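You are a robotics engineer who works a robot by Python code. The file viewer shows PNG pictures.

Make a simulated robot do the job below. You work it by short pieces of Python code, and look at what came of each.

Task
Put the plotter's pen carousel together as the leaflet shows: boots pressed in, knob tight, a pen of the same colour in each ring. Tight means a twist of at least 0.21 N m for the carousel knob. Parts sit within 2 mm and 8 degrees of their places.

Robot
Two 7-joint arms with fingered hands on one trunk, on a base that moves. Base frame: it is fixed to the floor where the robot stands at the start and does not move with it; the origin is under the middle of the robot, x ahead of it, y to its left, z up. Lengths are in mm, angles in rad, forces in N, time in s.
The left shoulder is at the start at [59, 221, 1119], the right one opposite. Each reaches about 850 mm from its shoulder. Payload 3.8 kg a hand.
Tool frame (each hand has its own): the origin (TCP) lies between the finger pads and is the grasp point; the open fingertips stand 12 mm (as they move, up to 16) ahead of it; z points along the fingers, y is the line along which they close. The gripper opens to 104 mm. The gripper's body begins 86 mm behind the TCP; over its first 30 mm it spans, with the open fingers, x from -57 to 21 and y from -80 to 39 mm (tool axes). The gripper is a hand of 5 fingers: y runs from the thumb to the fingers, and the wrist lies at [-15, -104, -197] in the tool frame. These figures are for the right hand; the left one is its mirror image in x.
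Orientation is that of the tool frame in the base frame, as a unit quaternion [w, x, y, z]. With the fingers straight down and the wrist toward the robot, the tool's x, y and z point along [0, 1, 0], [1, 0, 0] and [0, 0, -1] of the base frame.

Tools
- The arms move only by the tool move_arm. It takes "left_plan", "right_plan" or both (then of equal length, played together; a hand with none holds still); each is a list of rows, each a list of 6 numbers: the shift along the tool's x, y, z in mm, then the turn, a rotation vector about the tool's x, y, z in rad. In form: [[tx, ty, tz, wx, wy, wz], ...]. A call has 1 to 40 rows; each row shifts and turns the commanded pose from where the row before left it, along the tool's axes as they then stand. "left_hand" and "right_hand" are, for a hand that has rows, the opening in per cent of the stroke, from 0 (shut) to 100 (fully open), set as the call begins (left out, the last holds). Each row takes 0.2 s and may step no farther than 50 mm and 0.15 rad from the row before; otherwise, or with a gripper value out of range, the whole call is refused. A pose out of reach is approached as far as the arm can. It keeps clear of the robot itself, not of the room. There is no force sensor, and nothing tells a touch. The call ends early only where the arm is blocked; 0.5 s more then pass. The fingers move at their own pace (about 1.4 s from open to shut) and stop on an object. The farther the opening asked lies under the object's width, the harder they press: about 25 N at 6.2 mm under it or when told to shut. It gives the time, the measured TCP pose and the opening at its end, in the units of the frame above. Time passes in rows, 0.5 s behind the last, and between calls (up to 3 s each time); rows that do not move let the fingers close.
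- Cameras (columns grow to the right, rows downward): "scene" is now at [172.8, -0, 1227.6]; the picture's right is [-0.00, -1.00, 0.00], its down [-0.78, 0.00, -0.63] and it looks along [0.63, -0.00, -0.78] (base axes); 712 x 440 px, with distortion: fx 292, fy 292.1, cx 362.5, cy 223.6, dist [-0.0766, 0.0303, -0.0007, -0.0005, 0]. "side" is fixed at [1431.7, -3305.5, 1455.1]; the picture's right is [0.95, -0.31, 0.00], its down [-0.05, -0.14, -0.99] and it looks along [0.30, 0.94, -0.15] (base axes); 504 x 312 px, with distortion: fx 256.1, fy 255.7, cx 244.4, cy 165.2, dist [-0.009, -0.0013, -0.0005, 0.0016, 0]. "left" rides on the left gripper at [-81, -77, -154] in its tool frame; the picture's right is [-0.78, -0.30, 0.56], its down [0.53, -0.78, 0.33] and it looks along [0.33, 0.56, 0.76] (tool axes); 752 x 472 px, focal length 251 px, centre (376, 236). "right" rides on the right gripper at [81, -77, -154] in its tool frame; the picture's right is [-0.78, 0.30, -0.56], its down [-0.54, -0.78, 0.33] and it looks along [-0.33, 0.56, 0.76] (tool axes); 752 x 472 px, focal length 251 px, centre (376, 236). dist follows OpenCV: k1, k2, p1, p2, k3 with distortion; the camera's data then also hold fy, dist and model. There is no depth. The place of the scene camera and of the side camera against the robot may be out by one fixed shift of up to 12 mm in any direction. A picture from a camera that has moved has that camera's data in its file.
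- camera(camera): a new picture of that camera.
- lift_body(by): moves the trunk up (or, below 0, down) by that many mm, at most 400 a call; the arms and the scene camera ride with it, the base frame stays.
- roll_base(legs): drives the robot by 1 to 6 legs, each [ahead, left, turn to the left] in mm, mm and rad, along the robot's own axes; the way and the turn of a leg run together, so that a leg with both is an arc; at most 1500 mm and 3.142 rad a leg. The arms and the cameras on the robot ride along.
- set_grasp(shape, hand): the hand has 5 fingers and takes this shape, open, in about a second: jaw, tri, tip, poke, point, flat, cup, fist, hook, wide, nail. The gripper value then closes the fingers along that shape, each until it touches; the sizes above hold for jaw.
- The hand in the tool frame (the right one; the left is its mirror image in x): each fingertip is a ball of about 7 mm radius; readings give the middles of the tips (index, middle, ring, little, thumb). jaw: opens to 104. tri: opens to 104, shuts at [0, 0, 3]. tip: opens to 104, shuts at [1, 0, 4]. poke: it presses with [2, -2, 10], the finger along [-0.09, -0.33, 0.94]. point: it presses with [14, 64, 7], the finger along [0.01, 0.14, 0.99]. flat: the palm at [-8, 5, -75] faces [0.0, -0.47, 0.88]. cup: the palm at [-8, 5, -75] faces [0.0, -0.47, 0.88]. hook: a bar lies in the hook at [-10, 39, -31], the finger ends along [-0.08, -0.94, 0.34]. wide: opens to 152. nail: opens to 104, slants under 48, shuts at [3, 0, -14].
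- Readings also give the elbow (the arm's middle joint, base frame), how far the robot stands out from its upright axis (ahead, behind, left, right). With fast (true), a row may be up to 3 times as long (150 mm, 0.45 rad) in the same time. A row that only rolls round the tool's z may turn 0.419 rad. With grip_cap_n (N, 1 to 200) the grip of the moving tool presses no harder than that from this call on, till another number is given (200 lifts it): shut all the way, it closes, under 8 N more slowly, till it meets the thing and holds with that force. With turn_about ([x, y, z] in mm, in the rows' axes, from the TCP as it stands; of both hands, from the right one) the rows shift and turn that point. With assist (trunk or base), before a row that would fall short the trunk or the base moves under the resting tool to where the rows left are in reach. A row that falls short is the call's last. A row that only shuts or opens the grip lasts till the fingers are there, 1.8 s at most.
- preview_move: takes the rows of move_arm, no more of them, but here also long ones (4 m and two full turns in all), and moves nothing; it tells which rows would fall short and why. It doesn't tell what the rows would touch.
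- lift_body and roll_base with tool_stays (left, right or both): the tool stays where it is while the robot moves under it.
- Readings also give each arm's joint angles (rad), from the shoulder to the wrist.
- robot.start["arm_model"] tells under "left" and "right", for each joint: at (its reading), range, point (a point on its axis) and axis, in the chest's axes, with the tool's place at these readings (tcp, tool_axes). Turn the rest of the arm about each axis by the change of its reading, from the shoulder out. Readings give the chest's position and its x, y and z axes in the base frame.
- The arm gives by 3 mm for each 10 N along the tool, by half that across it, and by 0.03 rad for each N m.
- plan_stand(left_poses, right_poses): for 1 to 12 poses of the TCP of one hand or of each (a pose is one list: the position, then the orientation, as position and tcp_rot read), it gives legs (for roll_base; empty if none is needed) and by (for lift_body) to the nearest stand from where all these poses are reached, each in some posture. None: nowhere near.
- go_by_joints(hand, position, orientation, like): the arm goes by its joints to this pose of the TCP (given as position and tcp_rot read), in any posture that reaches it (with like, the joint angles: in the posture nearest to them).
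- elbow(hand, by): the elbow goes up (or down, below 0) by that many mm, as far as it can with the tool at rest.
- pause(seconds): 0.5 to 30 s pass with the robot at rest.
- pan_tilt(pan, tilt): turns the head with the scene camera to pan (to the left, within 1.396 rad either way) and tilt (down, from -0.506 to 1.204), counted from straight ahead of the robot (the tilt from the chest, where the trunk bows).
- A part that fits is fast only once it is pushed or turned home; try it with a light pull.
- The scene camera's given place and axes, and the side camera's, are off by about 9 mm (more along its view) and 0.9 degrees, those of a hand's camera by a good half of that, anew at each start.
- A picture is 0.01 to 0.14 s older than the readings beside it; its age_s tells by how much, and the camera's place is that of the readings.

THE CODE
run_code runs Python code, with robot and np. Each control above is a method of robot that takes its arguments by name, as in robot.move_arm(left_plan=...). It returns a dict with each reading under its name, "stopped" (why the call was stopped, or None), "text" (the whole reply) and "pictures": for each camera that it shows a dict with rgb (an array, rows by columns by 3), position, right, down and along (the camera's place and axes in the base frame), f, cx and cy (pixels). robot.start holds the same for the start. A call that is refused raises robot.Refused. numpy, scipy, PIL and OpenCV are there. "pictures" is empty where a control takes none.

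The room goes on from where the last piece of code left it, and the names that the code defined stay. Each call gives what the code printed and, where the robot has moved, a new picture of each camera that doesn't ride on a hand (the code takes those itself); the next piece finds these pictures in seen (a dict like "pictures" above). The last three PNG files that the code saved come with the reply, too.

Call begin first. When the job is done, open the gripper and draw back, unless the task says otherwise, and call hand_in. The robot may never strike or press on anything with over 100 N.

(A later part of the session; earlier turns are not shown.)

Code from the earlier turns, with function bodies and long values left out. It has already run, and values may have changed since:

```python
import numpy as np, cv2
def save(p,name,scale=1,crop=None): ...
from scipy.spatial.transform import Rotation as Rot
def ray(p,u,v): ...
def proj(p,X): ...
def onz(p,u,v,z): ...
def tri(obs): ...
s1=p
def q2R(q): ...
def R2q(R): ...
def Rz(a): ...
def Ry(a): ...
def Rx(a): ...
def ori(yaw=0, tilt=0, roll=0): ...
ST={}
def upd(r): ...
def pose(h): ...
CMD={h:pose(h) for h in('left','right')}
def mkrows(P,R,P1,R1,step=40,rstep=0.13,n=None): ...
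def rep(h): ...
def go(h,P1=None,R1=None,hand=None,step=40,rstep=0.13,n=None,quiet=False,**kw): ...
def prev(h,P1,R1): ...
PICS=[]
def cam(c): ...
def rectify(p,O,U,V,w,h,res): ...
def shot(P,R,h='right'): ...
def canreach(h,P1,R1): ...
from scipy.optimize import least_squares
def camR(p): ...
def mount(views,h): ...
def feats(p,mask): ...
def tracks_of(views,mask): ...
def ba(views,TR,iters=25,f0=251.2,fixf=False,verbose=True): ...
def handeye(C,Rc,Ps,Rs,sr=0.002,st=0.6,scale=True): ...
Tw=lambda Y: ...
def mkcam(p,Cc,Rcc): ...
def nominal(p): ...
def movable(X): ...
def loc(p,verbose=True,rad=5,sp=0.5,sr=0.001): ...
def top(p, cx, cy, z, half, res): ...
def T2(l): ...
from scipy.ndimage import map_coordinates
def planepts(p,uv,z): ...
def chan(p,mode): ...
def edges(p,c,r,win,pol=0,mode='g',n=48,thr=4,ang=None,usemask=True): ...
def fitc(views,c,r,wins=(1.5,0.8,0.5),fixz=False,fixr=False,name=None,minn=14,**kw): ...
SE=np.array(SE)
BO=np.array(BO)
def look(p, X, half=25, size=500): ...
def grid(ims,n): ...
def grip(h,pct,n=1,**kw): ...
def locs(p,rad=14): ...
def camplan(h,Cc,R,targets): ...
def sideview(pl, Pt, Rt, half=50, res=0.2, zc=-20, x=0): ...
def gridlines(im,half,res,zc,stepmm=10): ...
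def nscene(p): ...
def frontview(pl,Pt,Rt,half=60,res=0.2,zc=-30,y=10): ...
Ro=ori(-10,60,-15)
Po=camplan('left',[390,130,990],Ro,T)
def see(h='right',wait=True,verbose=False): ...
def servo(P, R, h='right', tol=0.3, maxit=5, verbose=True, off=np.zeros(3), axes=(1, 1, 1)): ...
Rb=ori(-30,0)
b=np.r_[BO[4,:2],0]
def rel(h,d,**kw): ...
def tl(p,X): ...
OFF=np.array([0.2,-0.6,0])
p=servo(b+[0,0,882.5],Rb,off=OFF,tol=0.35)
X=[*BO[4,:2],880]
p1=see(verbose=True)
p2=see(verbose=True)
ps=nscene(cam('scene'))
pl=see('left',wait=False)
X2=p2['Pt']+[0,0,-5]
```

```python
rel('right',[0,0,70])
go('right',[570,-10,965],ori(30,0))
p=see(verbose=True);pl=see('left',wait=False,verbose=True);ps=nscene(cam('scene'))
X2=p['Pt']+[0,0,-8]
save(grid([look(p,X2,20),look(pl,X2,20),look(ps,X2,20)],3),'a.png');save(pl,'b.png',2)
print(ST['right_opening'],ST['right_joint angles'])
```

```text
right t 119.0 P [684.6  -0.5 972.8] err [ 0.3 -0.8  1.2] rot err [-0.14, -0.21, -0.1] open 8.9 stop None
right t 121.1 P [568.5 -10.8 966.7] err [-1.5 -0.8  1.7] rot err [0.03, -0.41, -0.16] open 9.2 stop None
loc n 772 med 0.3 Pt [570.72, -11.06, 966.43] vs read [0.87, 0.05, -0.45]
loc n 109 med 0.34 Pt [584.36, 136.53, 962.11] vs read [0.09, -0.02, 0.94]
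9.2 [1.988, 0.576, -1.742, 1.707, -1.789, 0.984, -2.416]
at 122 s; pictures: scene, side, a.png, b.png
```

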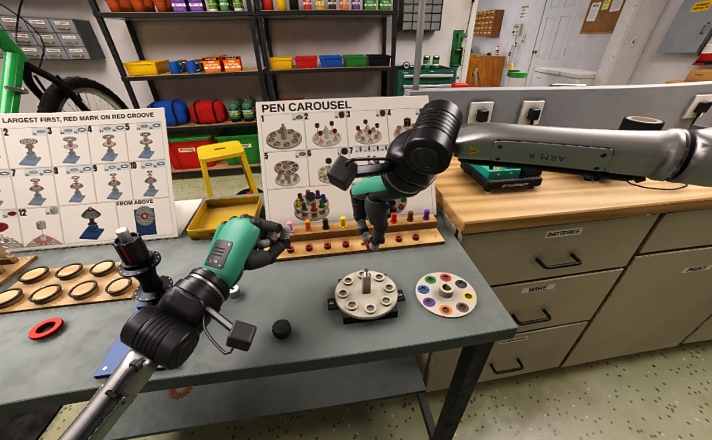

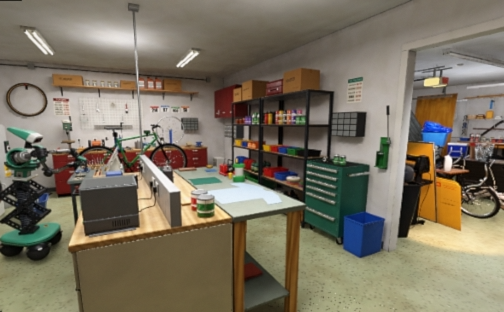

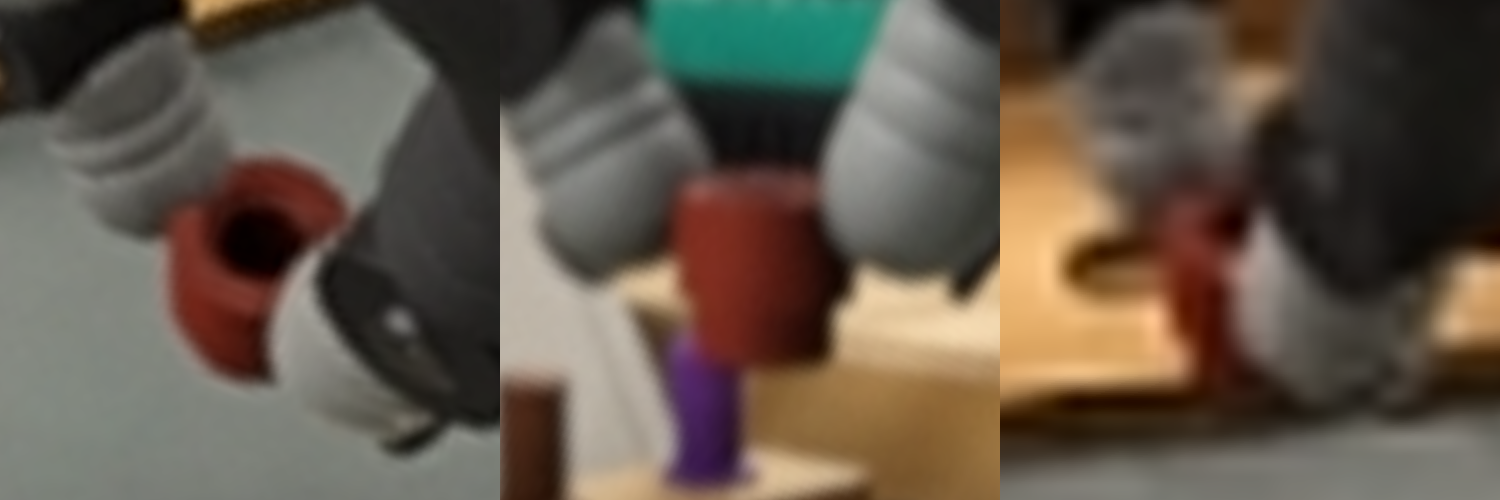

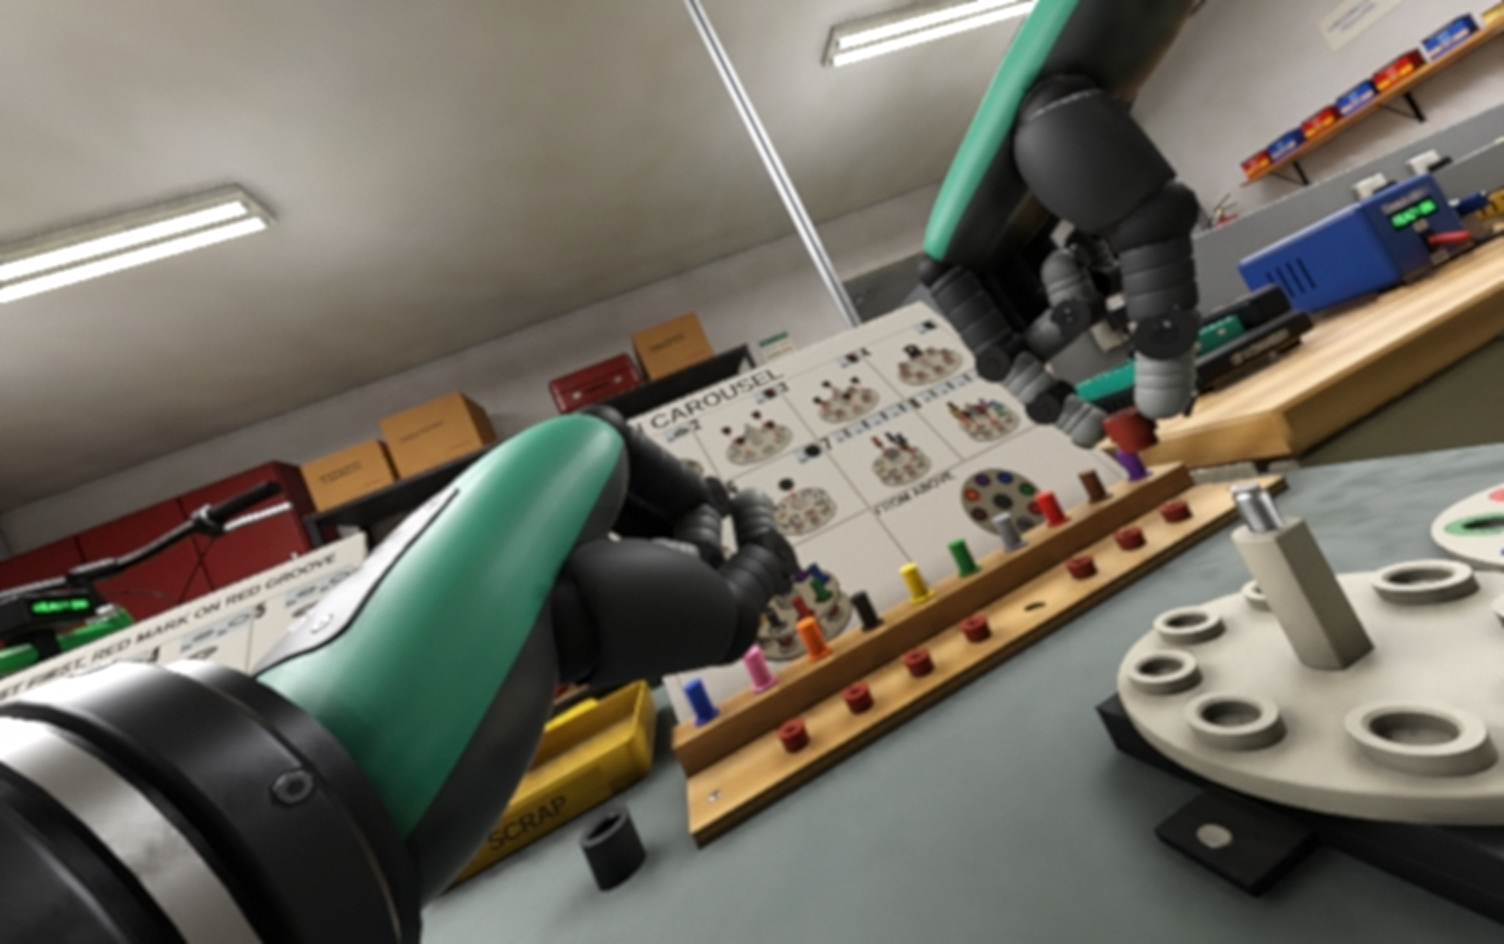

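```python
CC=SE.mean(0)[:3];TH0=8.76
SEAT=np.array([CC+[40*np.cos(np.radians(TH0+45*k)),40*np.sin(np.radians(TH0+45*k)),0] for k in range(8)])
FILLED=set()
def base_circles():
    L=[dict(c=SEAT[k],r=9.57,pol=-1,mode='g',n=32) for k in range(8) if k not in FILLED]
    L.append(dict(c=np.r_[CC[:2],882.2],r=54,pol=-1,mode='g',n=96))
    return L
def refine(p,L,sp=0.5,sr=0.001,verbose=True):
    C0=p['position'];R0_=camR(p);x=np.zeros(6);q=p
    for win in(1.5,0.7):
        E=[(l,edges(q,l['c'],l['r'],win,pol=l['pol'],mode=l['mode'],n=l['n'],ang=l.get('ang'),usemask=False,thr=l.get('thr',5))) for l in L]
        def mk(x):
            R=R0_@Rot.from_rotvec(x[3:]).as_matrix();return dict(position=C0+x[:3],right=R[:,0],down=R[:,1],along=R[:,2],f=251.2,cx=375.5,cy=235.5)
        def rr(x):
            m=mk(x);return np.concatenate([np.linalg.norm(planepts(m,e,l['c'][2])[:,:2]-l['c'][:2],axis=1)-l['r'] for l,e in E if len(e)])
        for s in(1,0.3,0.2):
            w=1/np.sqrt(1+(rr(x)/s)**2)/0.4
            x=least_squares(lambda x:np.r_[rr(x)*w,x[:3]/sp,x[3:]/sr],x,x_scale=[1,1,1,.005,.005,.005]).x
        q=mkcam(q,C0+x[:3],R0_@Rot.from_rotvec(x[3:]).as_matrix())
    if verbose: print('  refine',p['cam'],'n',len(rr(x)),'med',np.median(np.abs(rr(x))).round(2),'dPt',(q['Pt']-p['Pt']).round(2).tolist())
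    return q
def frame_of(a):
    e1=np.cross(a,[0,1,0]);e1/=np.linalg.norm(e1);return e1,np.cross(a,e1)
def axis_of(x): 
    a=np.array([x[3],x[4],1.]);return a/np.linalg.norm(a)
TT=np.linspace(0,2*np.pi,72,endpoint=False)
def ringpts(x,r,h):
    a=axis_of(x);e1,e2=frame_of(a);return x[:3]+a*h+r*(np.cos(TT)[:,None]*e1+np.sin(TT)[:,None]*e2)
BOOT=[[(6.4,0),(7,-0.6),(7,-8.2)],[(5.7,-8.2),(5.7,-13.2),(5.2,-14)]]
def hulls(p,x,model):
    H=[]
    for part in model:
        P=np.vstack([ringpts(x,r,h) for r,h in part]);u=proj(p,P)
        idx=cv2.convexHull(u.astype(np.float32),returnPoints=False)[:,0];H.append((idx,u[idx]))
    return H
def overlay(p,X,half,x,model,size=500,extra=(),pts=None):
    im=look(p,X,half,size).copy()
    X=np.array(X,float);d=X-p['position'];D=np.linalg.norm(d);d/=D
    rt=np.cross(d,[0,0,1]);rt/=np.linalg.norm(rt);dn=np.cross(d,rt)
    q=dict(position=p['position'],right=rt,down=dn,along=d,f=D*size/2/half,cx=size/2,cy=size/2)
    if x is not None:
        for idx,u in hulls(q,x,model): cv2.polylines(im,[(u*16).astype(np.int32)],True,(0,255,255),1,cv2.LINE_AA,4)
    for P in extra: cv2.polylines(im,[(proj(q,P)*16).astype(np.int32)],True,(0,255,0),1,cv2.LINE_AA,4)
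    if pts is not None and len(pts):
        dd=np.c_[(pts-[p['cx'],p['cy']])/p['f'],np.ones(len(pts))]@camR(p).T
        for u in proj(q,p['position']+dd*100): cv2.circle(im,(int(u[0]),int(u[1])),2,(255,255,0),-1)
    return im
def occluders(pr):
    ft=np.array(pr['state']['right_fingertips']);S=[]
    for t in np.linspace(0,1,5):
        S.append((ft[0]+t*np.array([0,10,-14]),7.5));S.append((ft[4]+t*np.array([0,-11,-20]),8+2*t))
    for t in np.linspace(0,1,4): S.append((ft[4]+[0,-11,-20]+t*np.array([0,-8,-30]),11.5))
    return [(pr['Pt']+pr['Rt']@c,r) for c,r in S]
def unocc(p,P,occ,m=0.6):
    d=P-p['position'];L=np.linalg.norm(d,axis=1);d=d/L[:,None];ok=np.ones(len(P),bool)
    for c,r in occ:
        t=d@(c-p['position']);dist=np.linalg.norm(p['position']+d*t[:,None]-c,axis=1)
        ok&=~((dist<r+m)&(t<L+r*0.5))
    return ok
def fitsolid(views,x0,model,chf,occ,sig=(2,2,1,0.1,0.1),wins=(2.0,1.2,0.7),inner=(),thr=4):
    x=np.array(x0,float);x0=x.copy();sig=np.array(sig)
    CH=[chf(p['rgb'].astype(np.float32)) for p in views]
    for win in wins:
        M=[]
        for p,im in zip(views,CH):
            H=hulls(p,x,model);sc=np.linalg.norm(proj(p,[x[:3]])-proj(p,[x[:3]+p['down']]))
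            allP=[np.vstack([ringpts(x,r,h) for r,h in part]) for part in model];m=[]
            for j,(idx,u) in enumerate(H):
                cen=u.mean(0);acc=0
                for i in range(len(idx)):
                    i2=(i+1)%len(idx);dv=u[i2]-u[i];ln=np.linalg.norm(dv)
                    if ln<1e-6: continue
                    nn=np.array([dv[1],-dv[0]])/ln
                    if nn@(u[i]-cen)<0: nn=-nn
                    for t in np.arange(acc,ln,1.0)/ln:
                        uu=u[i]+t*dv
                        if any(cv2.pointPolygonTest(H[k][1].astype(np.float32),(float(uu[0]),float(uu[1])),True)>-1.0 for k in range(len(H)) if k!=j): continue
                        P=allP[j][idx[i]]*(1-t)+allP[j][idx[i2]]*t
                        if not unocc(p,P[None],occ)[0]: continue
                        s=np.linspace(-win*sc-0.8,win*sc+0.8,25);l=uu+s[:,None]*nn
                        a=axis_of(x);e1,e2=frame_of(a)
                        m.append((l,nn,np.array([(P-x[:3])@e1,(P-x[:3])@e2,(P-x[:3])@a]),s[1]-s[0],1))
                    acc=(acc-ln)%1.0
            if not m: M.append(None);continue
            Ls=np.array([q[0] for q in m]);v=map_coordinates(im,[Ls[...,1],Ls[...,0]],order=3,mode='nearest')
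            g=-np.gradient(v,axis=1)/np.array([q[3] for q in m])[:,None];k=g.argmax(1);ok=(k>1)&(k<23)&(g.max(1)>thr);k=np.clip(k,1,23);ar=np.arange(len(k))
            dd=0.5*(g[ar,k-1]-g[ar,k+1])/(g[ar,k-1]-2*g[ar,k]+g[ar,k+1]-1e-9)
            e=Ls[ar,k]+dd[:,None]*(Ls[:,1]-Ls[:,0])
            M.append((e[ok],np.array([q[1] for q in m])[ok],np.array([q[2] for q in m])[ok]))
        def rr(x):
            a=axis_of(x);e1,e2=frame_of(a);B=np.array([e1,e2,a])
            return np.concatenate([((proj(p,x[:3]+m[2]@B)-m[0])*m[1]).sum(1) for p,m in zip(views,M) if m is not None and len(m[0])])
        for s in(1.5,0.5):
            w=1/np.sqrt(1+(rr(x)/s)**2)/0.6
            x=least_squares(lambda x:np.r_[rr(x)*w,(x-x0)/sig],x,x_scale=[1,1,1,.1,.1]).x
    return x,[None if m is None else m[0] for m in M],np.median(np.abs(rr(x)))
redch=lambda im:im[...,0]-1.3*im[...,1]
k=6;Rs_=ori(20,0)
go('right',[570,-45,965],Rs_);go('right',SEAT[k]+[0,0,60]);go('right',SEAT[k]+[0,0,24],step=15)
p=refine(see(),base_circles());pl=refine(see('left',wait=False),base_circles())
x,pts,med=fitsolid([p,pl],np.r_[p['Pt']+p['Rt']@[0,-1.3,3],0,0],BOOT,redch,occluders(p))
print(x[:3],np.degrees(x[3:]),med,'tool',tl(p,x[:3]))
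ring=lambda c,r:ringpts(np.r_[c,0,0],r,0)
save(grid([overlay(v,x[:3]-[0,0,10],20,x,BOOT,750,[ring(SEAT[k],9.57)],e) for v,e in zip([p,pl],pts)],2),'a.png')
```

```text
right t 122.5 P [570.6 -45.5 966. ] err [ 0.6 -0.5  1. ] rot err [0.12, -0.23, -0.21] open 9.2 stop None
right t 123.2 P [539.7 -44.7 949.1] err [ 0.4 -0.6  1.6] rot err [0.06, -0.32, -0.3] open 9.2 stop None
right t 124.3 P [539.2 -45.4 912.9] err [-0.1 -1.3  1.4] rot err [0.19, -0.13, -0.05] open 9.2 stop None
  refine right n 298 med 0.11 dPt [-0.07, 0.03, 0.02]
  refine left n 172 med 0.18 dPt [-0.45, 0.1, -0.51]
[539.  -46.1 909.2] [ 2.4 -4.5] 0.20298685056020996 tool [-0.2 -1.3  3.2]
at 125 s; pictures: scene, side, a.png
```

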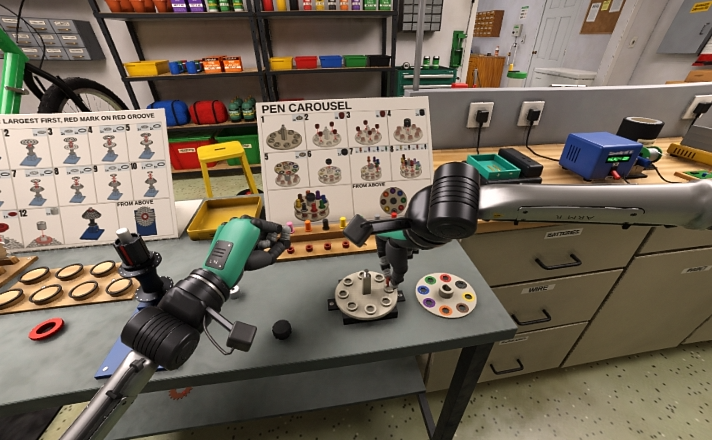

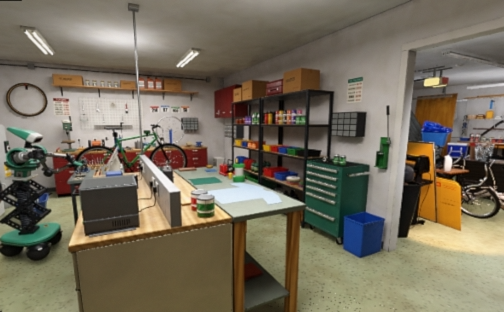

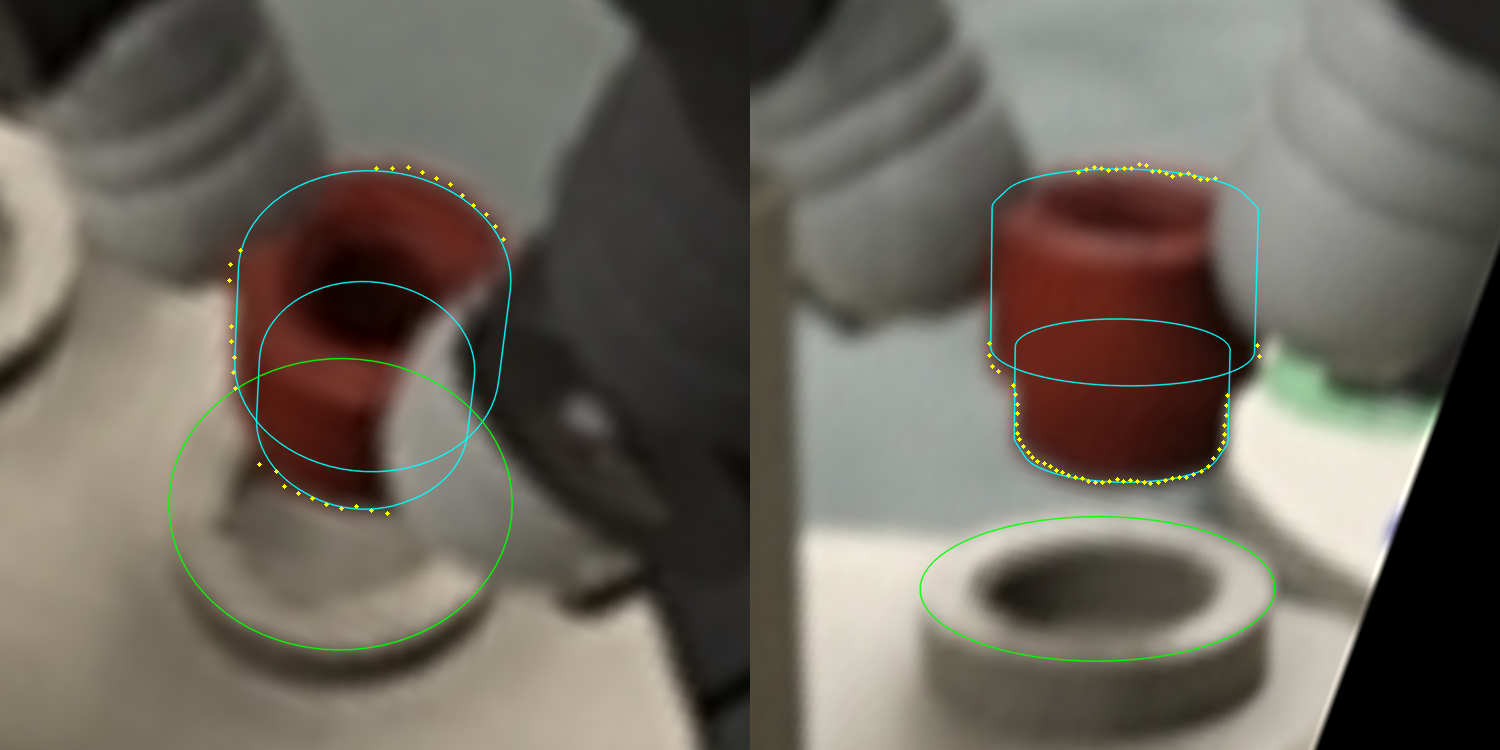

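```python
BOOT=[[(6.6,0),(7.2,-0.6),(7.2,-8.2)],[(5.7,-8.2),(5.7,-13.2),(5.2,-14)]]
def both(L,verbose=False,wait=False):
    p=refine(see(wait=wait),L,verbose=verbose);pl=refine(loc(cam('left'),verbose=False),L,verbose=verbose);return p,pl
def held(p,pl,prior,model=BOOT,chf=redch,**kw):
    c,a=prior;aw=p['Rt']@a
    x,pts,med=fitsolid([p,pl] if pl is not None else [p],np.r_[p['Pt']+p['Rt']@c,aw[:2]/aw[2]],model,chf,occluders(p),**kw)
    return x,pts,(tl(p,x[:3]),p['Rt'].T@axis_of(x))
def show(p,pl,x,pts,k,name='a.png',model=BOOT,dz=10,half=20,extra=None):
    if extra is None: extra=[ring(SEAT[k],9.57)]
    save(grid([overlay(v,x[:3]-[0,0,dz],half,x,model,750,extra,e) for v,e in zip([p,pl],pts)],2),name)
pri=(tl(p,x[:3]),np.array([0,0,-1.]))
def align(k,pri,h=1.5,tol=0.25,maxit=6,L=14):
    for i in range(maxit):
        p,pl=both(base_circles())
        x,pts,pr=held(p,pl,pri)
        bot=x[:3]-axis_of(x)*L;e=SEAT[k]+[0,0,h]-bot
        print('  e',e.round(2).tolist(),'tilt',np.degrees(x[3:]),'tool',pr[0])
        if (np.abs(e[:2]).max()<tol and abs(e[2])<0.8) or i==maxit-1: break
        if np.abs(e[:2]).max()>0.8 and e[2]<-2: e[2]+=1.0
        rel('right',e*[0.85,0.85,0.9],n=2,quiet=True)
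    return p,pl,x,pts
p,pl,x,pts=align(6,pri);show(p,pl,x,pts,6)
```

```text
e [0.92, 0.88, -6.25] tilt [ 2. -5.] tool [-0.3 -1.5  3.2]
  e [0.18, 0.18, -1.43] tilt [-0.5 -2.4] tool [-0.  -1.7  3.5]
  e [-0.35, 0.75, -0.03] tilt [-0.5 -1.5] tool [-0.4 -1.5  3.6]
  e [-0.3, 0.73, 0.05] tilt [ 0.4 -0.9] tool [-0.3 -1.3  3.5]
  e [-1.15, 0.02, 0.87] tilt [-3.8  0.9] tool [-0.2 -1.7  4. ]
  e [0.19, -0.72, -0.06] tilt [-1.6 -1.6] tool [-0.1 -1.4  3.8]
at 128 s; pictures: scene, side, a.png
```

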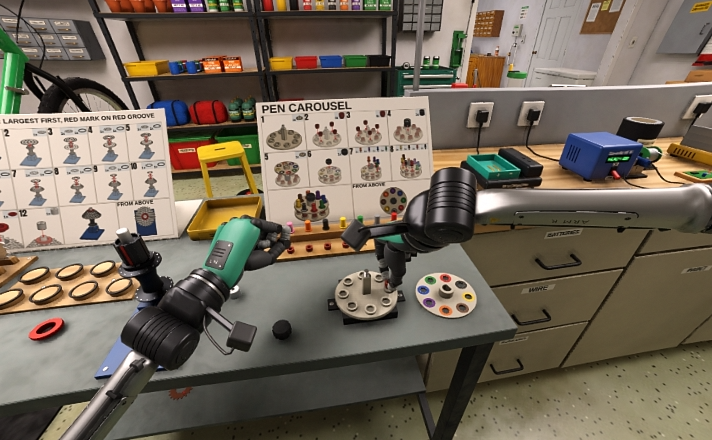

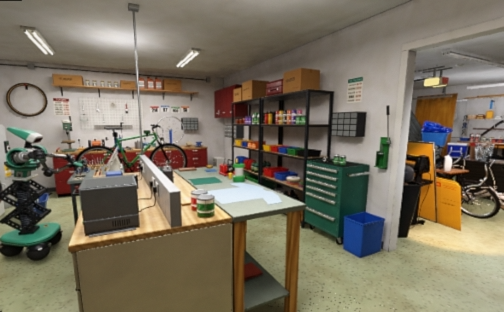

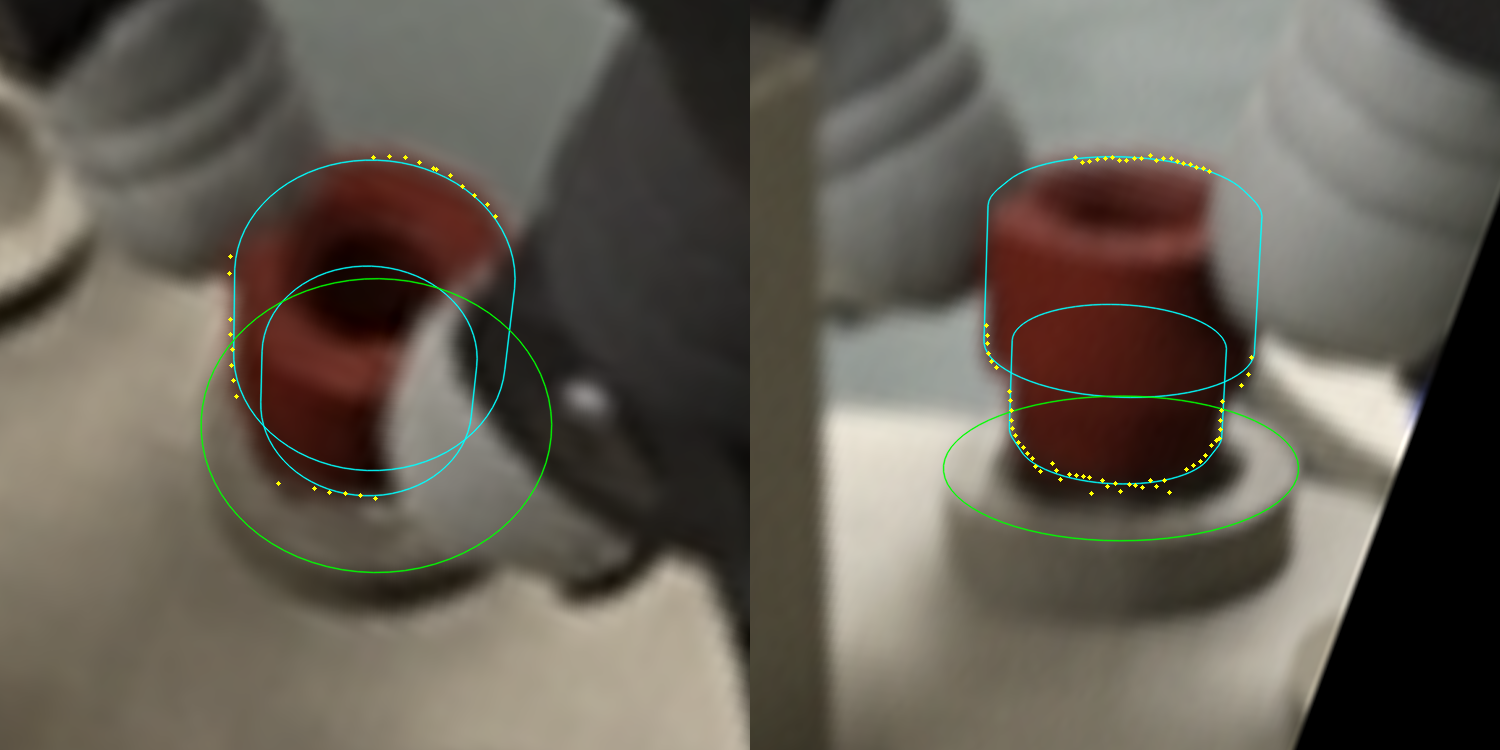

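```python
def status(k,pri,L=14):
    p,pl=both(base_circles())
    x,pts,pr=held(p,pl,pri)
    print('  top-seat',(x[:3]-SEAT[k]).round(2).tolist(),'tilt',np.degrees(x[3:]),'tool',pr[0],'Pt-cmd',(p['Pt']-CMD['right'][0]).round(2).tolist(),'open',ST['right_opening'])
    return p,pl,x,pts
pri=(np.array([-0.25,-1.5,3.5]),np.array([0,0,-1.]))
status(6,pri)
rel('right',[0.1,-0.3,-3.5],n=3)
p,pl,x,pts=status(6,pri);show(p,pl,x,pts,6,'a.png')
rel('right',[0,0,-2.5],n=3)
p,pl,x,pts=status(6,pri);show(p,pl,x,pts,6,'b.png')
```

```text
top-seat [-0.69, 0.26, 15.51] tilt [-2.  -1.6] tool [-0.1 -1.5  3.8] Pt-cmd [1.29, -1.28, 0.55] open 8.7
right t 128.8 P [540.6 -43.2 904.1] err [ 1.8 -0.9  1.3] rot err [0.19, -0.13, -0.05] open 8.7 stop None
  top-seat [-0.56, 0.21, 13.81] tilt [ 4.4 -3.6] tool [-0.5 -0.7  3. ] Pt-cmd [0.48, -0.99, 1.49] open 8.7
right t 129.9 P [539.4 -43.3 902.7] err [ 0.6 -1.   2.4] rot err [0.19, -0.13, -0.05] open 8.7 stop None
  top-seat [0.51, -0.23, 13.33] tilt [ 9.1 -6.2] tool [-0.9 -0.3  1.6] Pt-cmd [1.01, -1.15, 2.18] open 8.7
at 130 s; pictures: scene, side, a.png, b.png
```

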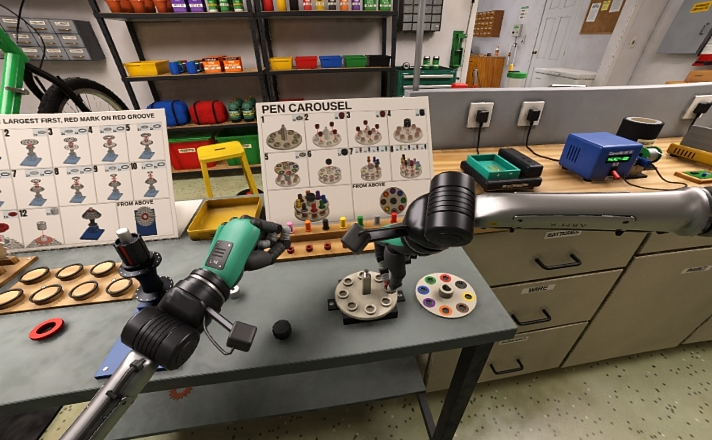

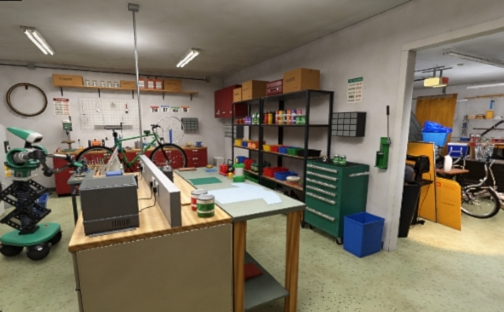

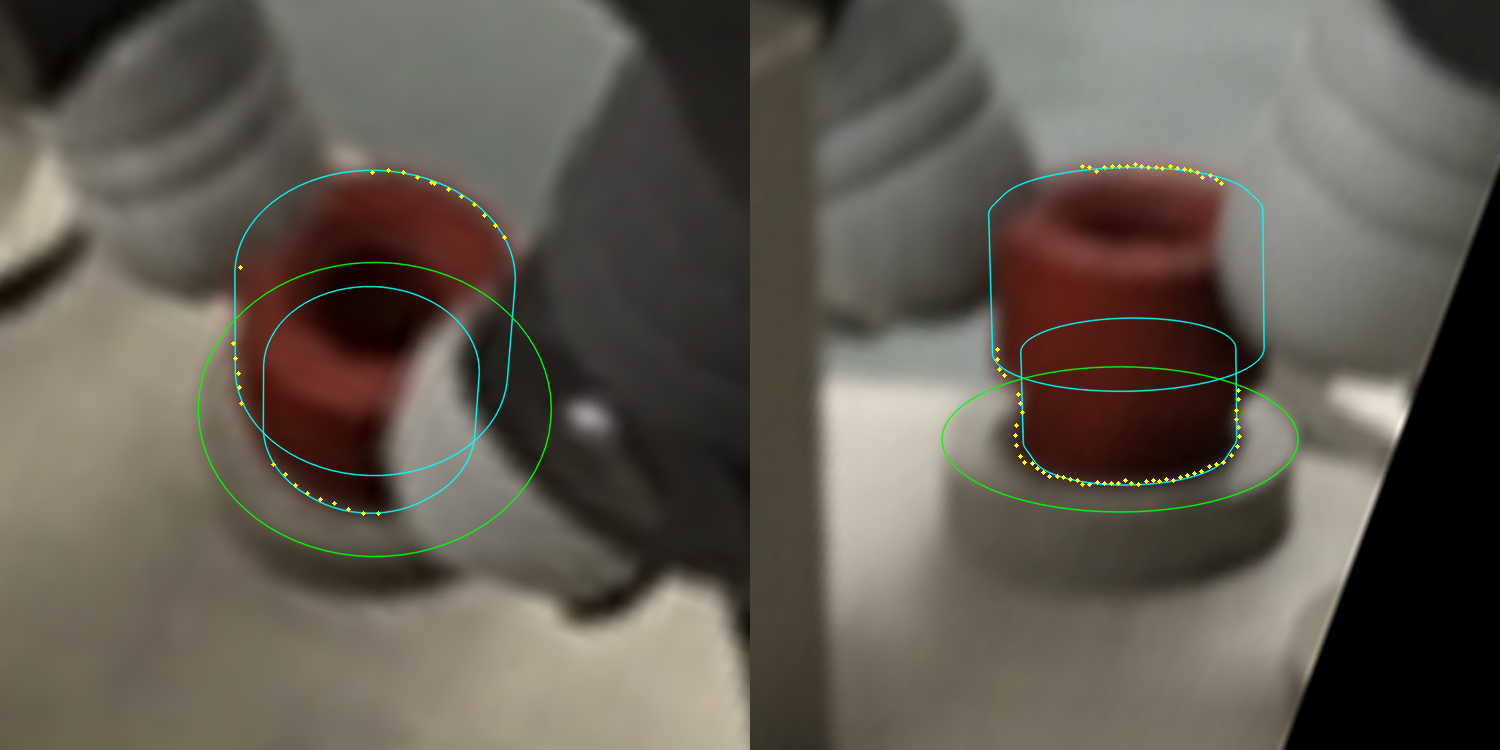

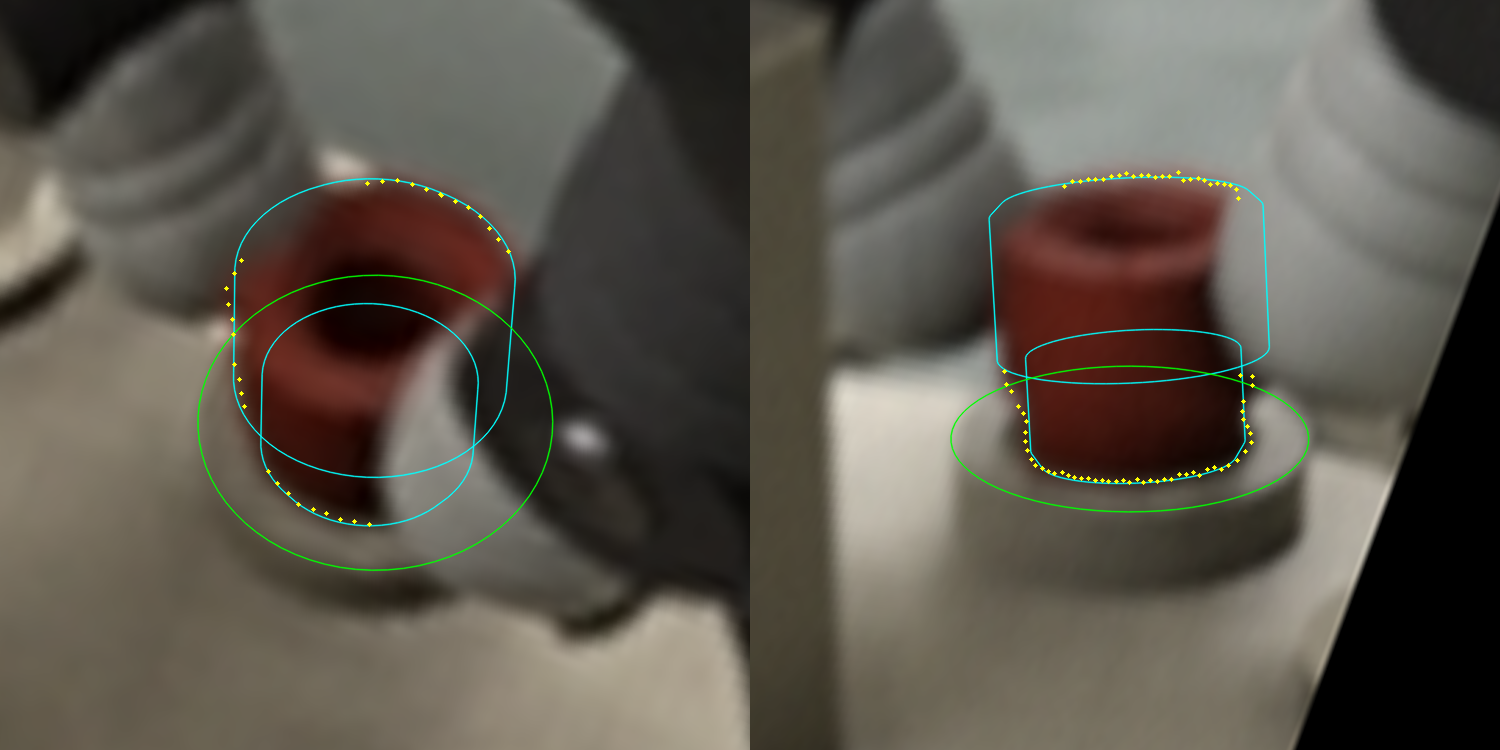

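```python
grip('right',0,grip_cap_n=16);print(ST['right_opening'],ST['right_fingertips'][0],ST['right_fingertips'][4])
def status(k,pri,sig=(2,2,2,0.02,0.02)):
    p,pl=both(base_circles())
    M=[BOOT[0]]
    x,pts,pr=held(p,pl,pri,model=M,sig=sig)
    print('  top-seat',(x[:3]-SEAT[k]).round(2).tolist(),'tilt',np.degrees(x[3:]),'tool',pr[0],'Pt-seat',(p['Pt']-SEAT[k]).round(2).tolist(),'Pt-cmd',(p['Pt']-CMD['right'][0]).round(2).tolist(),'open',ST['right_opening'])
    return p,pl,x,pts,(pr[0],np.array([0,0,-1.]))
pri=(np.array([-0.4,-1.0,2]),np.array([0,0,-1.]))
ims=[]
for i in range(3):
    if i: rel('right',[0,0,-2.5],n=3,quiet=True)
    p,pl,x,pts,pri=status(6,pri)
    ims+=[overlay(v,SEAT[6]+[0,0,5],18,x,[BOOT[0]],500,[ring(SEAT[6],9.57)]) for v in(p,pl)]
save(grid(ims[0::2]+ims[1::2],3),'a.png')
```

```text
6.5 [1.2, 9.8, 3.7] [0.1, -13.3, 2.6]
  top-seat [-0.92, -0.02, 10.74] tilt [-0.7  1.2] tool [-0.3 -1.4  2.9] Pt-seat [0.25, 0.72, 13.66] Pt-cmd [0.75, -1.15, 0.87] open 6.5
  top-seat [-1.18, 0.48, 9.23] tilt [-2.  3.] tool [ 0.3 -1.7  3. ] Pt-seat [0.48, 0.73, 12.23] Pt-cmd [0.98, -1.14, 1.94] open 7.4
  top-seat [-0.48, -0.1, 8.76] tilt [-1.7  1.5] tool [-0.2 -1.4  2.2] Pt-seat [0.72, 0.57, 11.01] Pt-cmd [1.22, -1.31, 3.22] open 7.3
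at 133 s; pictures: scene, side, a.png
```

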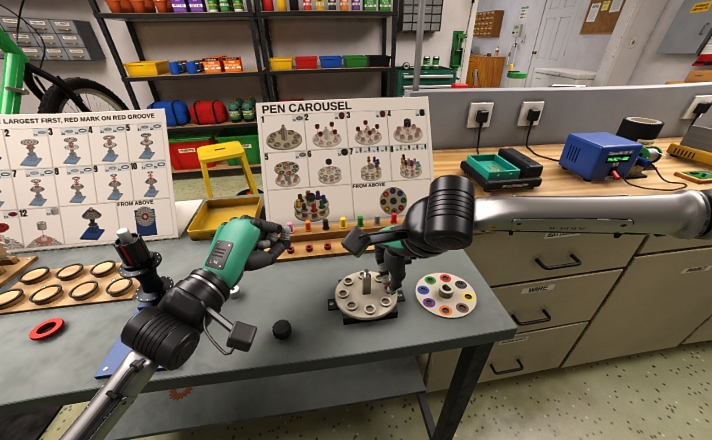

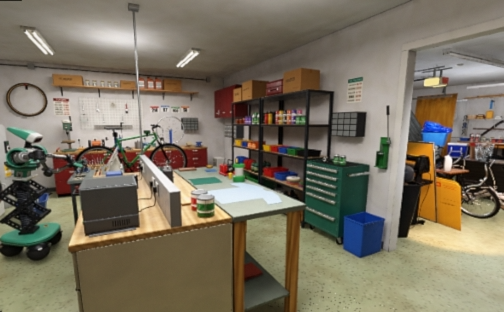

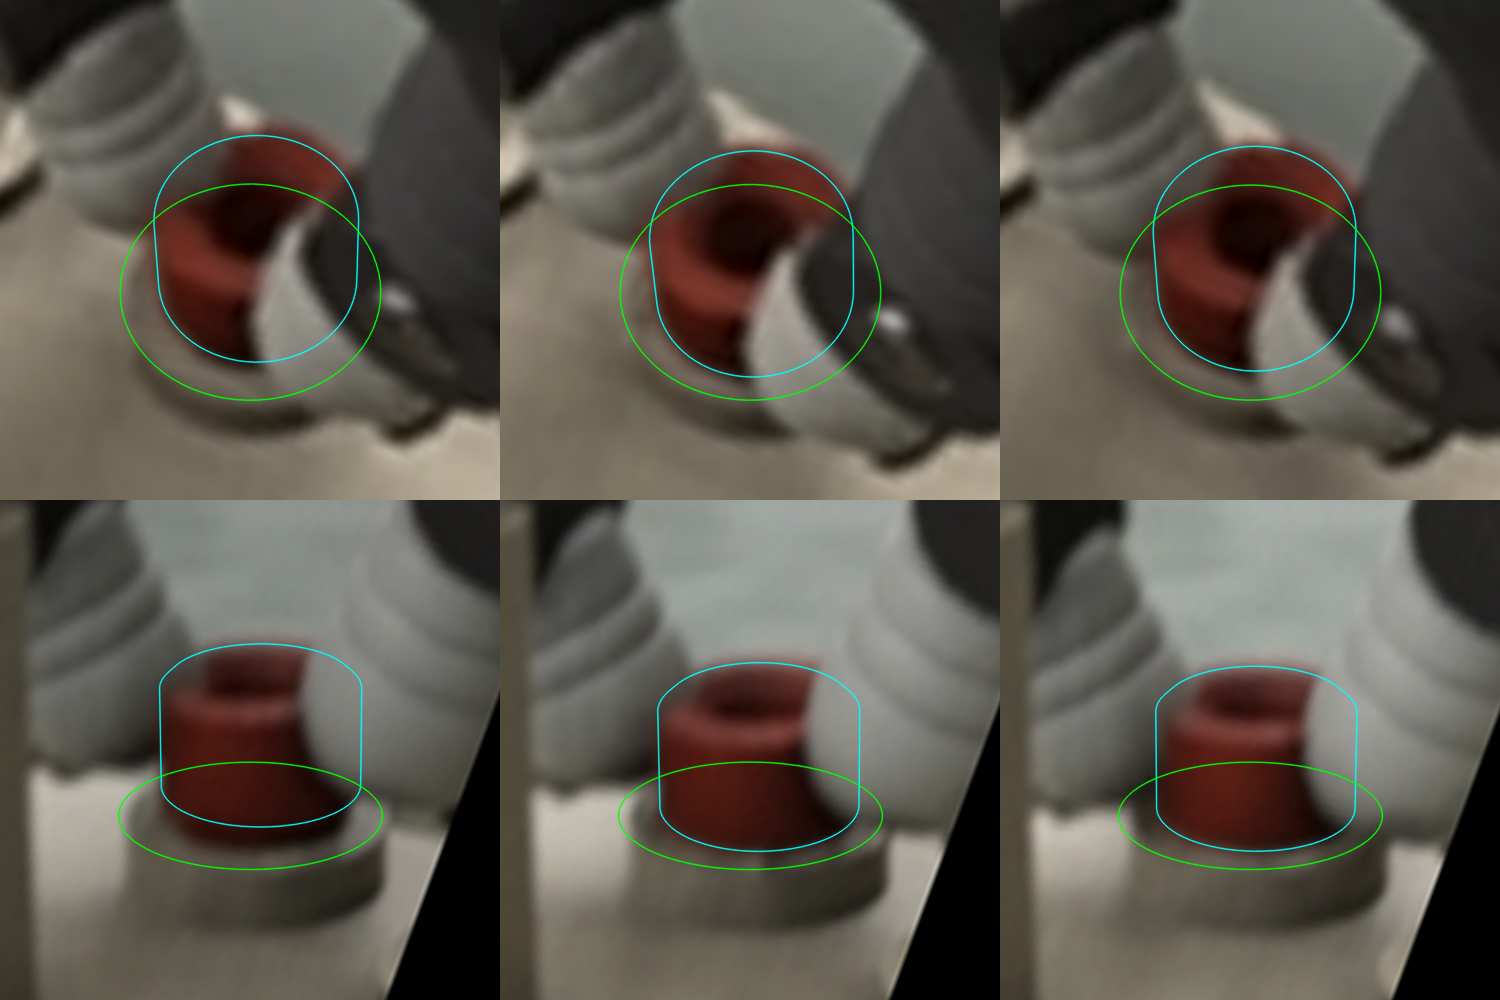

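```python
rel('right',[0,0,2],n=1,quiet=True)
grip('right',22)
rel('right',[0,0,25],n=3,quiet=True);rel('right',[0,0,40],quiet=True)
FILLED.add(6)
def measure_boot(k,views=None):
    p,pl=views or both(base_circles())
    x,pts,med=fitsolid([p,pl],np.r_[SEAT[k]+[0,0,8.5],0,0],[BOOT[0]],redch,occluders(p),sig=(1,1,2,0.03,0.03))
    print('boot',k,'top-seat',(x[:3]-SEAT[k]).round(2).tolist(),'tilt',np.degrees(x[3:]))
    return [overlay(v,SEAT[k]+[0,0,5],18,x,[BOOT[0]],500,[ring(SEAT[k],9.57)]) for v in(p,pl)]
ims=measure_boot(6)
upd(robot.set_grasp(shape='poke',hand='right'));print(ST['right_opening'],ST['right_fingertips'])
p,pl=both(base_circles(),wait=True)
save(grid(ims+[look(pl,p['Pt']+[0,0,10],50)],3),'a.png')
```

```text
boot 6 top-seat [-0.01, 0.13, 8.98] tilt [-2.4  2.7]
0.0 [[2.5, 1.5, 4.5], [-8.8, -3.9, -41.0], [-25.5, -6.9, -52.0], [-38.4, -7.7, -57.1], [13.4, 0.1, -37.3]]
at 139 s; pictures: scene, side, a.png
```

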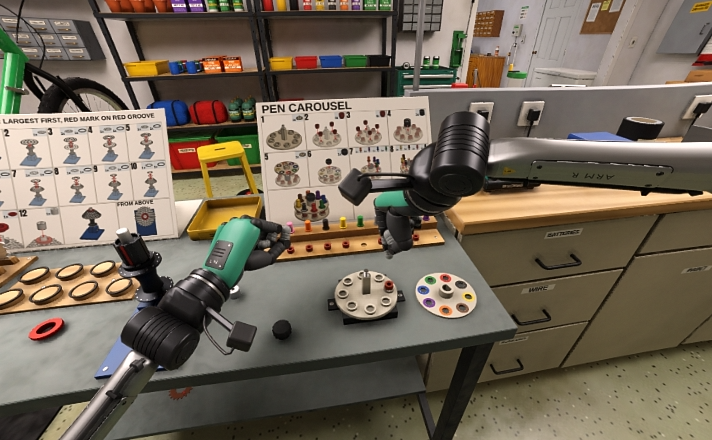

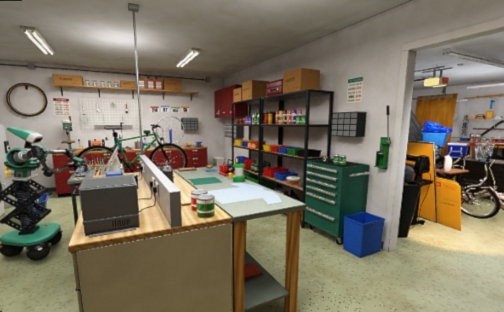

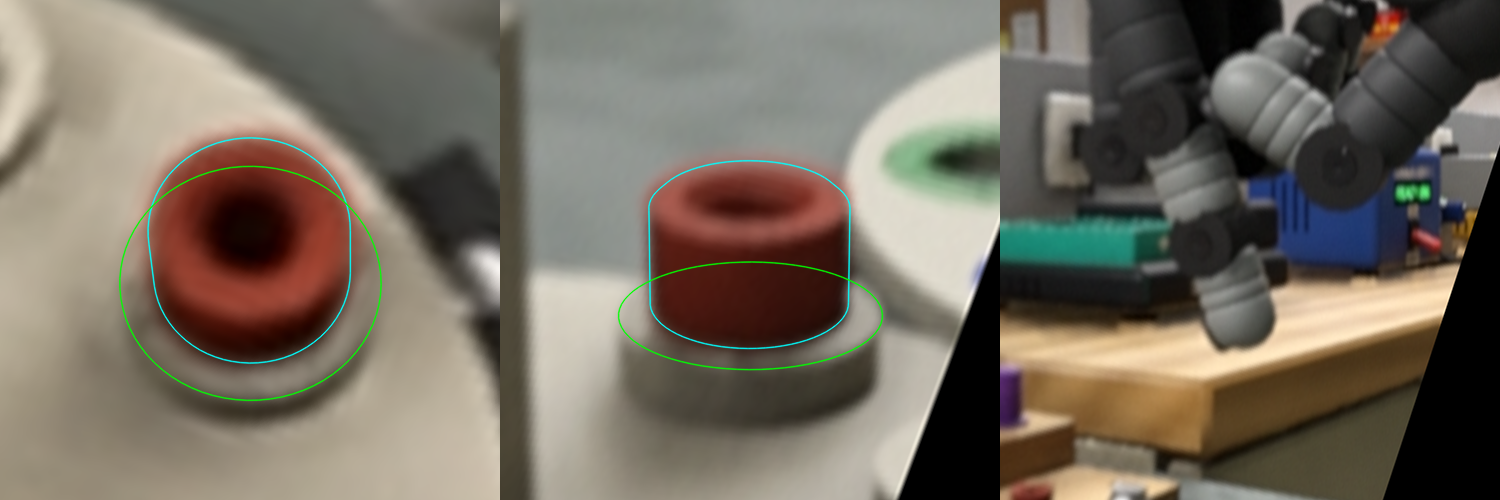

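```python
def servo2(P,off,L=None,tol=0.4,maxit=4,gain=0.85):
    for i in range(maxit+1):
        p=see(wait=False)
        if L is not None: p=refine(p,L,verbose=False)
        e=np.array(P)-(p['Pt']+p['Rt']@off)
        if (np.abs(e[:2]).max()<tol and abs(e[2])<2*tol) or i==maxit: break
        rel('right',e*gain,n=2,quiet=True)
    print('  servo it',i,'e',e.round(2).tolist());return p,e
po=np.array([2.5,1.5,4.5])
R_=CMD['right'][1]
go('right',SEAT[6]+[0,0,20]-R_@po,step=20,quiet=True)
p,e=servo2(SEAT[6]+[0,0,18],po,base_circles())
c0=p['Pt']-CMD['right'][0];ims=[]
for dz in(-5,-3,-3,-3):
    rel('right',[0,0,dz],n=3,quiet=True)
    p,pl=both(base_circles())
    print('Pt-seat',p['Pt']-SEAT[6],'defl',p['Pt']-CMD['right'][0]-c0,ST['right_fingertips'][0])
    ims.append(look(pl,SEAT[6]+[0,0,10],18))
rel('right',[0,0,25],n=3,quiet=True);rel('right',[0,0,40],quiet=True)
ims+=measure_boot(6)
save(grid(ims,3),'a.png')
```

```text
servo it 3 e [0.06, 0.1, -0.16]
Pt-seat [-0.9 -3.  18.4] defl [-0.3 -0.   0.7] [2.7, 0.0, 3.4]
Pt-seat [-0.1 -2.5 18.4] defl [0.5 0.5 3.8] [2.4, -0.9, 3.3]
Pt-seat [ 0.5 -2.4 18. ] defl [1.1 0.6 6.4] [2.4, -0.9, 3.3]
Pt-seat [ 0.4 -2.5 17.4] defl [1.1 0.5 8.8] [3.3, -1.3, 1.8]
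boot 6 top-seat [-0.1, 0.13, 9.07] tilt [-3.2  3.3]
at 148 s; pictures: scene, side, a.png
```

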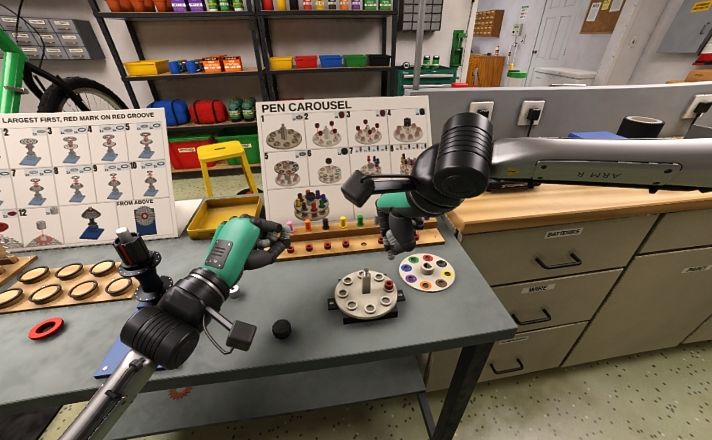

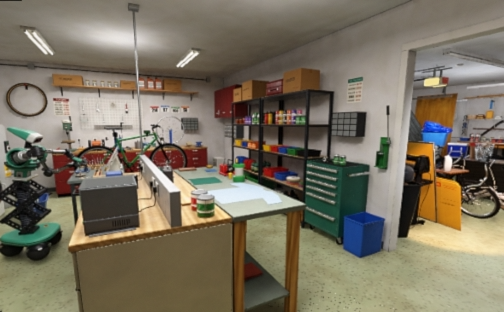

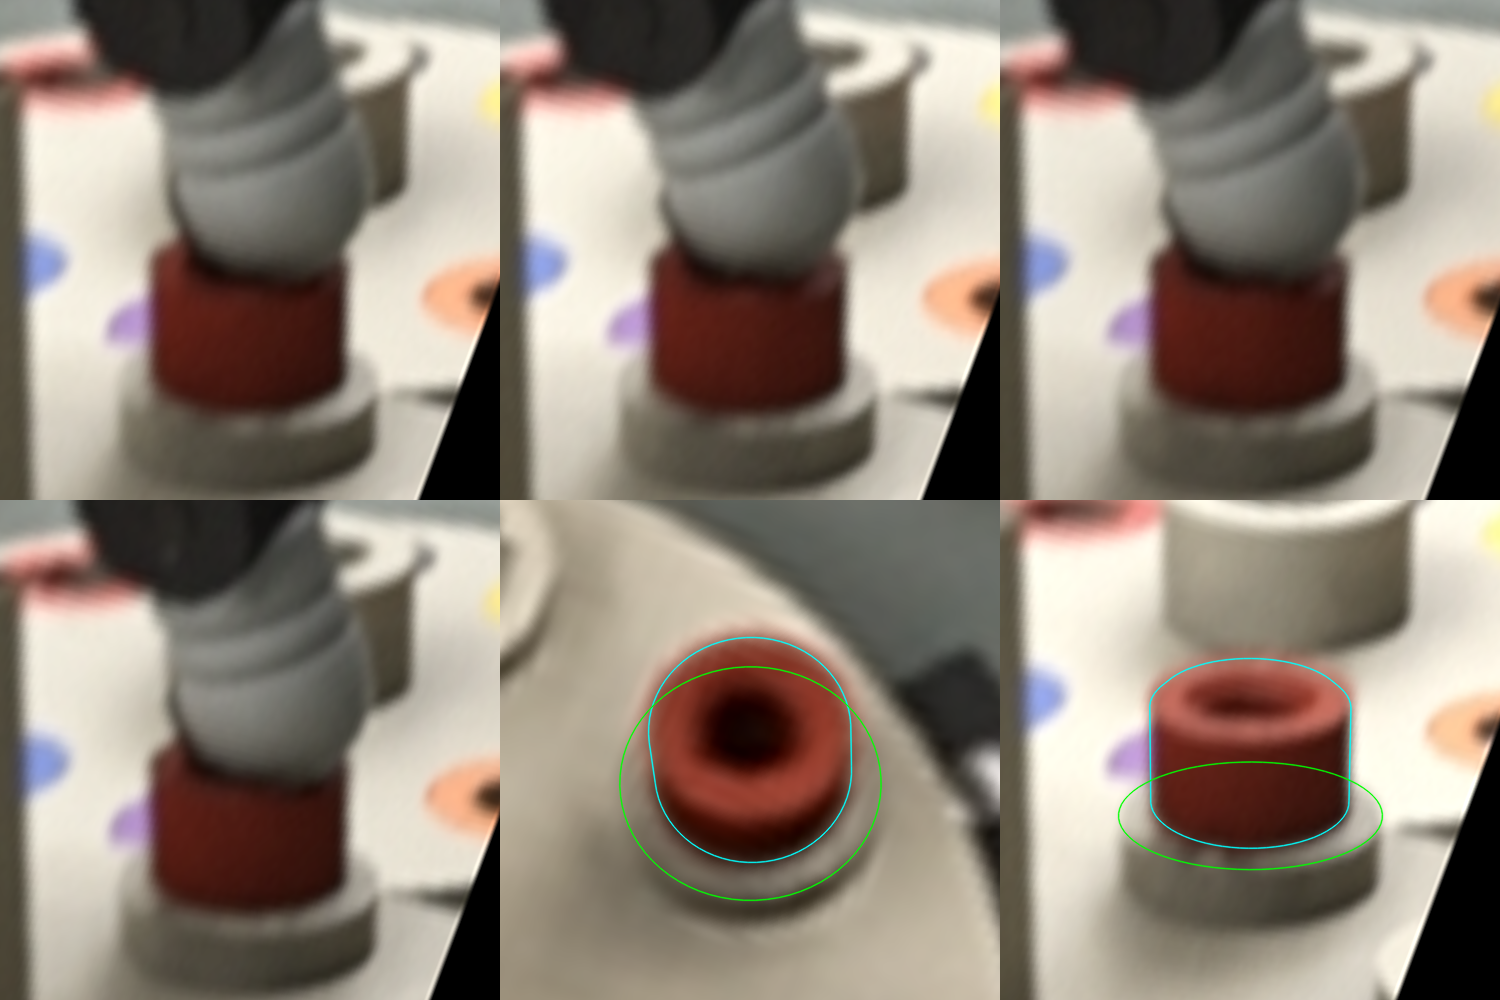

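```python
LP=[q for q in PICS[-22:]]
ims=[]
for q in LP:
    if q['cam']=='right':
        im=top(nominal(q),570,-110,865,110,0.6).copy();cv2.putText(im,str(q['state']['time_s']),(5,25),0,0.8,(255,0,0),2);ims.append(im)
save(grid(ims,4),'a.png')
ps=nscene(cam('scene'))
save(np.vstack([cv2.resize(v['rgb'][170:380,0:560],None,fx=2.6,fy=2.6,interpolation=cv2.INTER_CUBIC) for v in(s1,ps)]),'b.png')
print(ST['text'])
```

```text
taken
at 148 s; pictures: a.png, b.png
```

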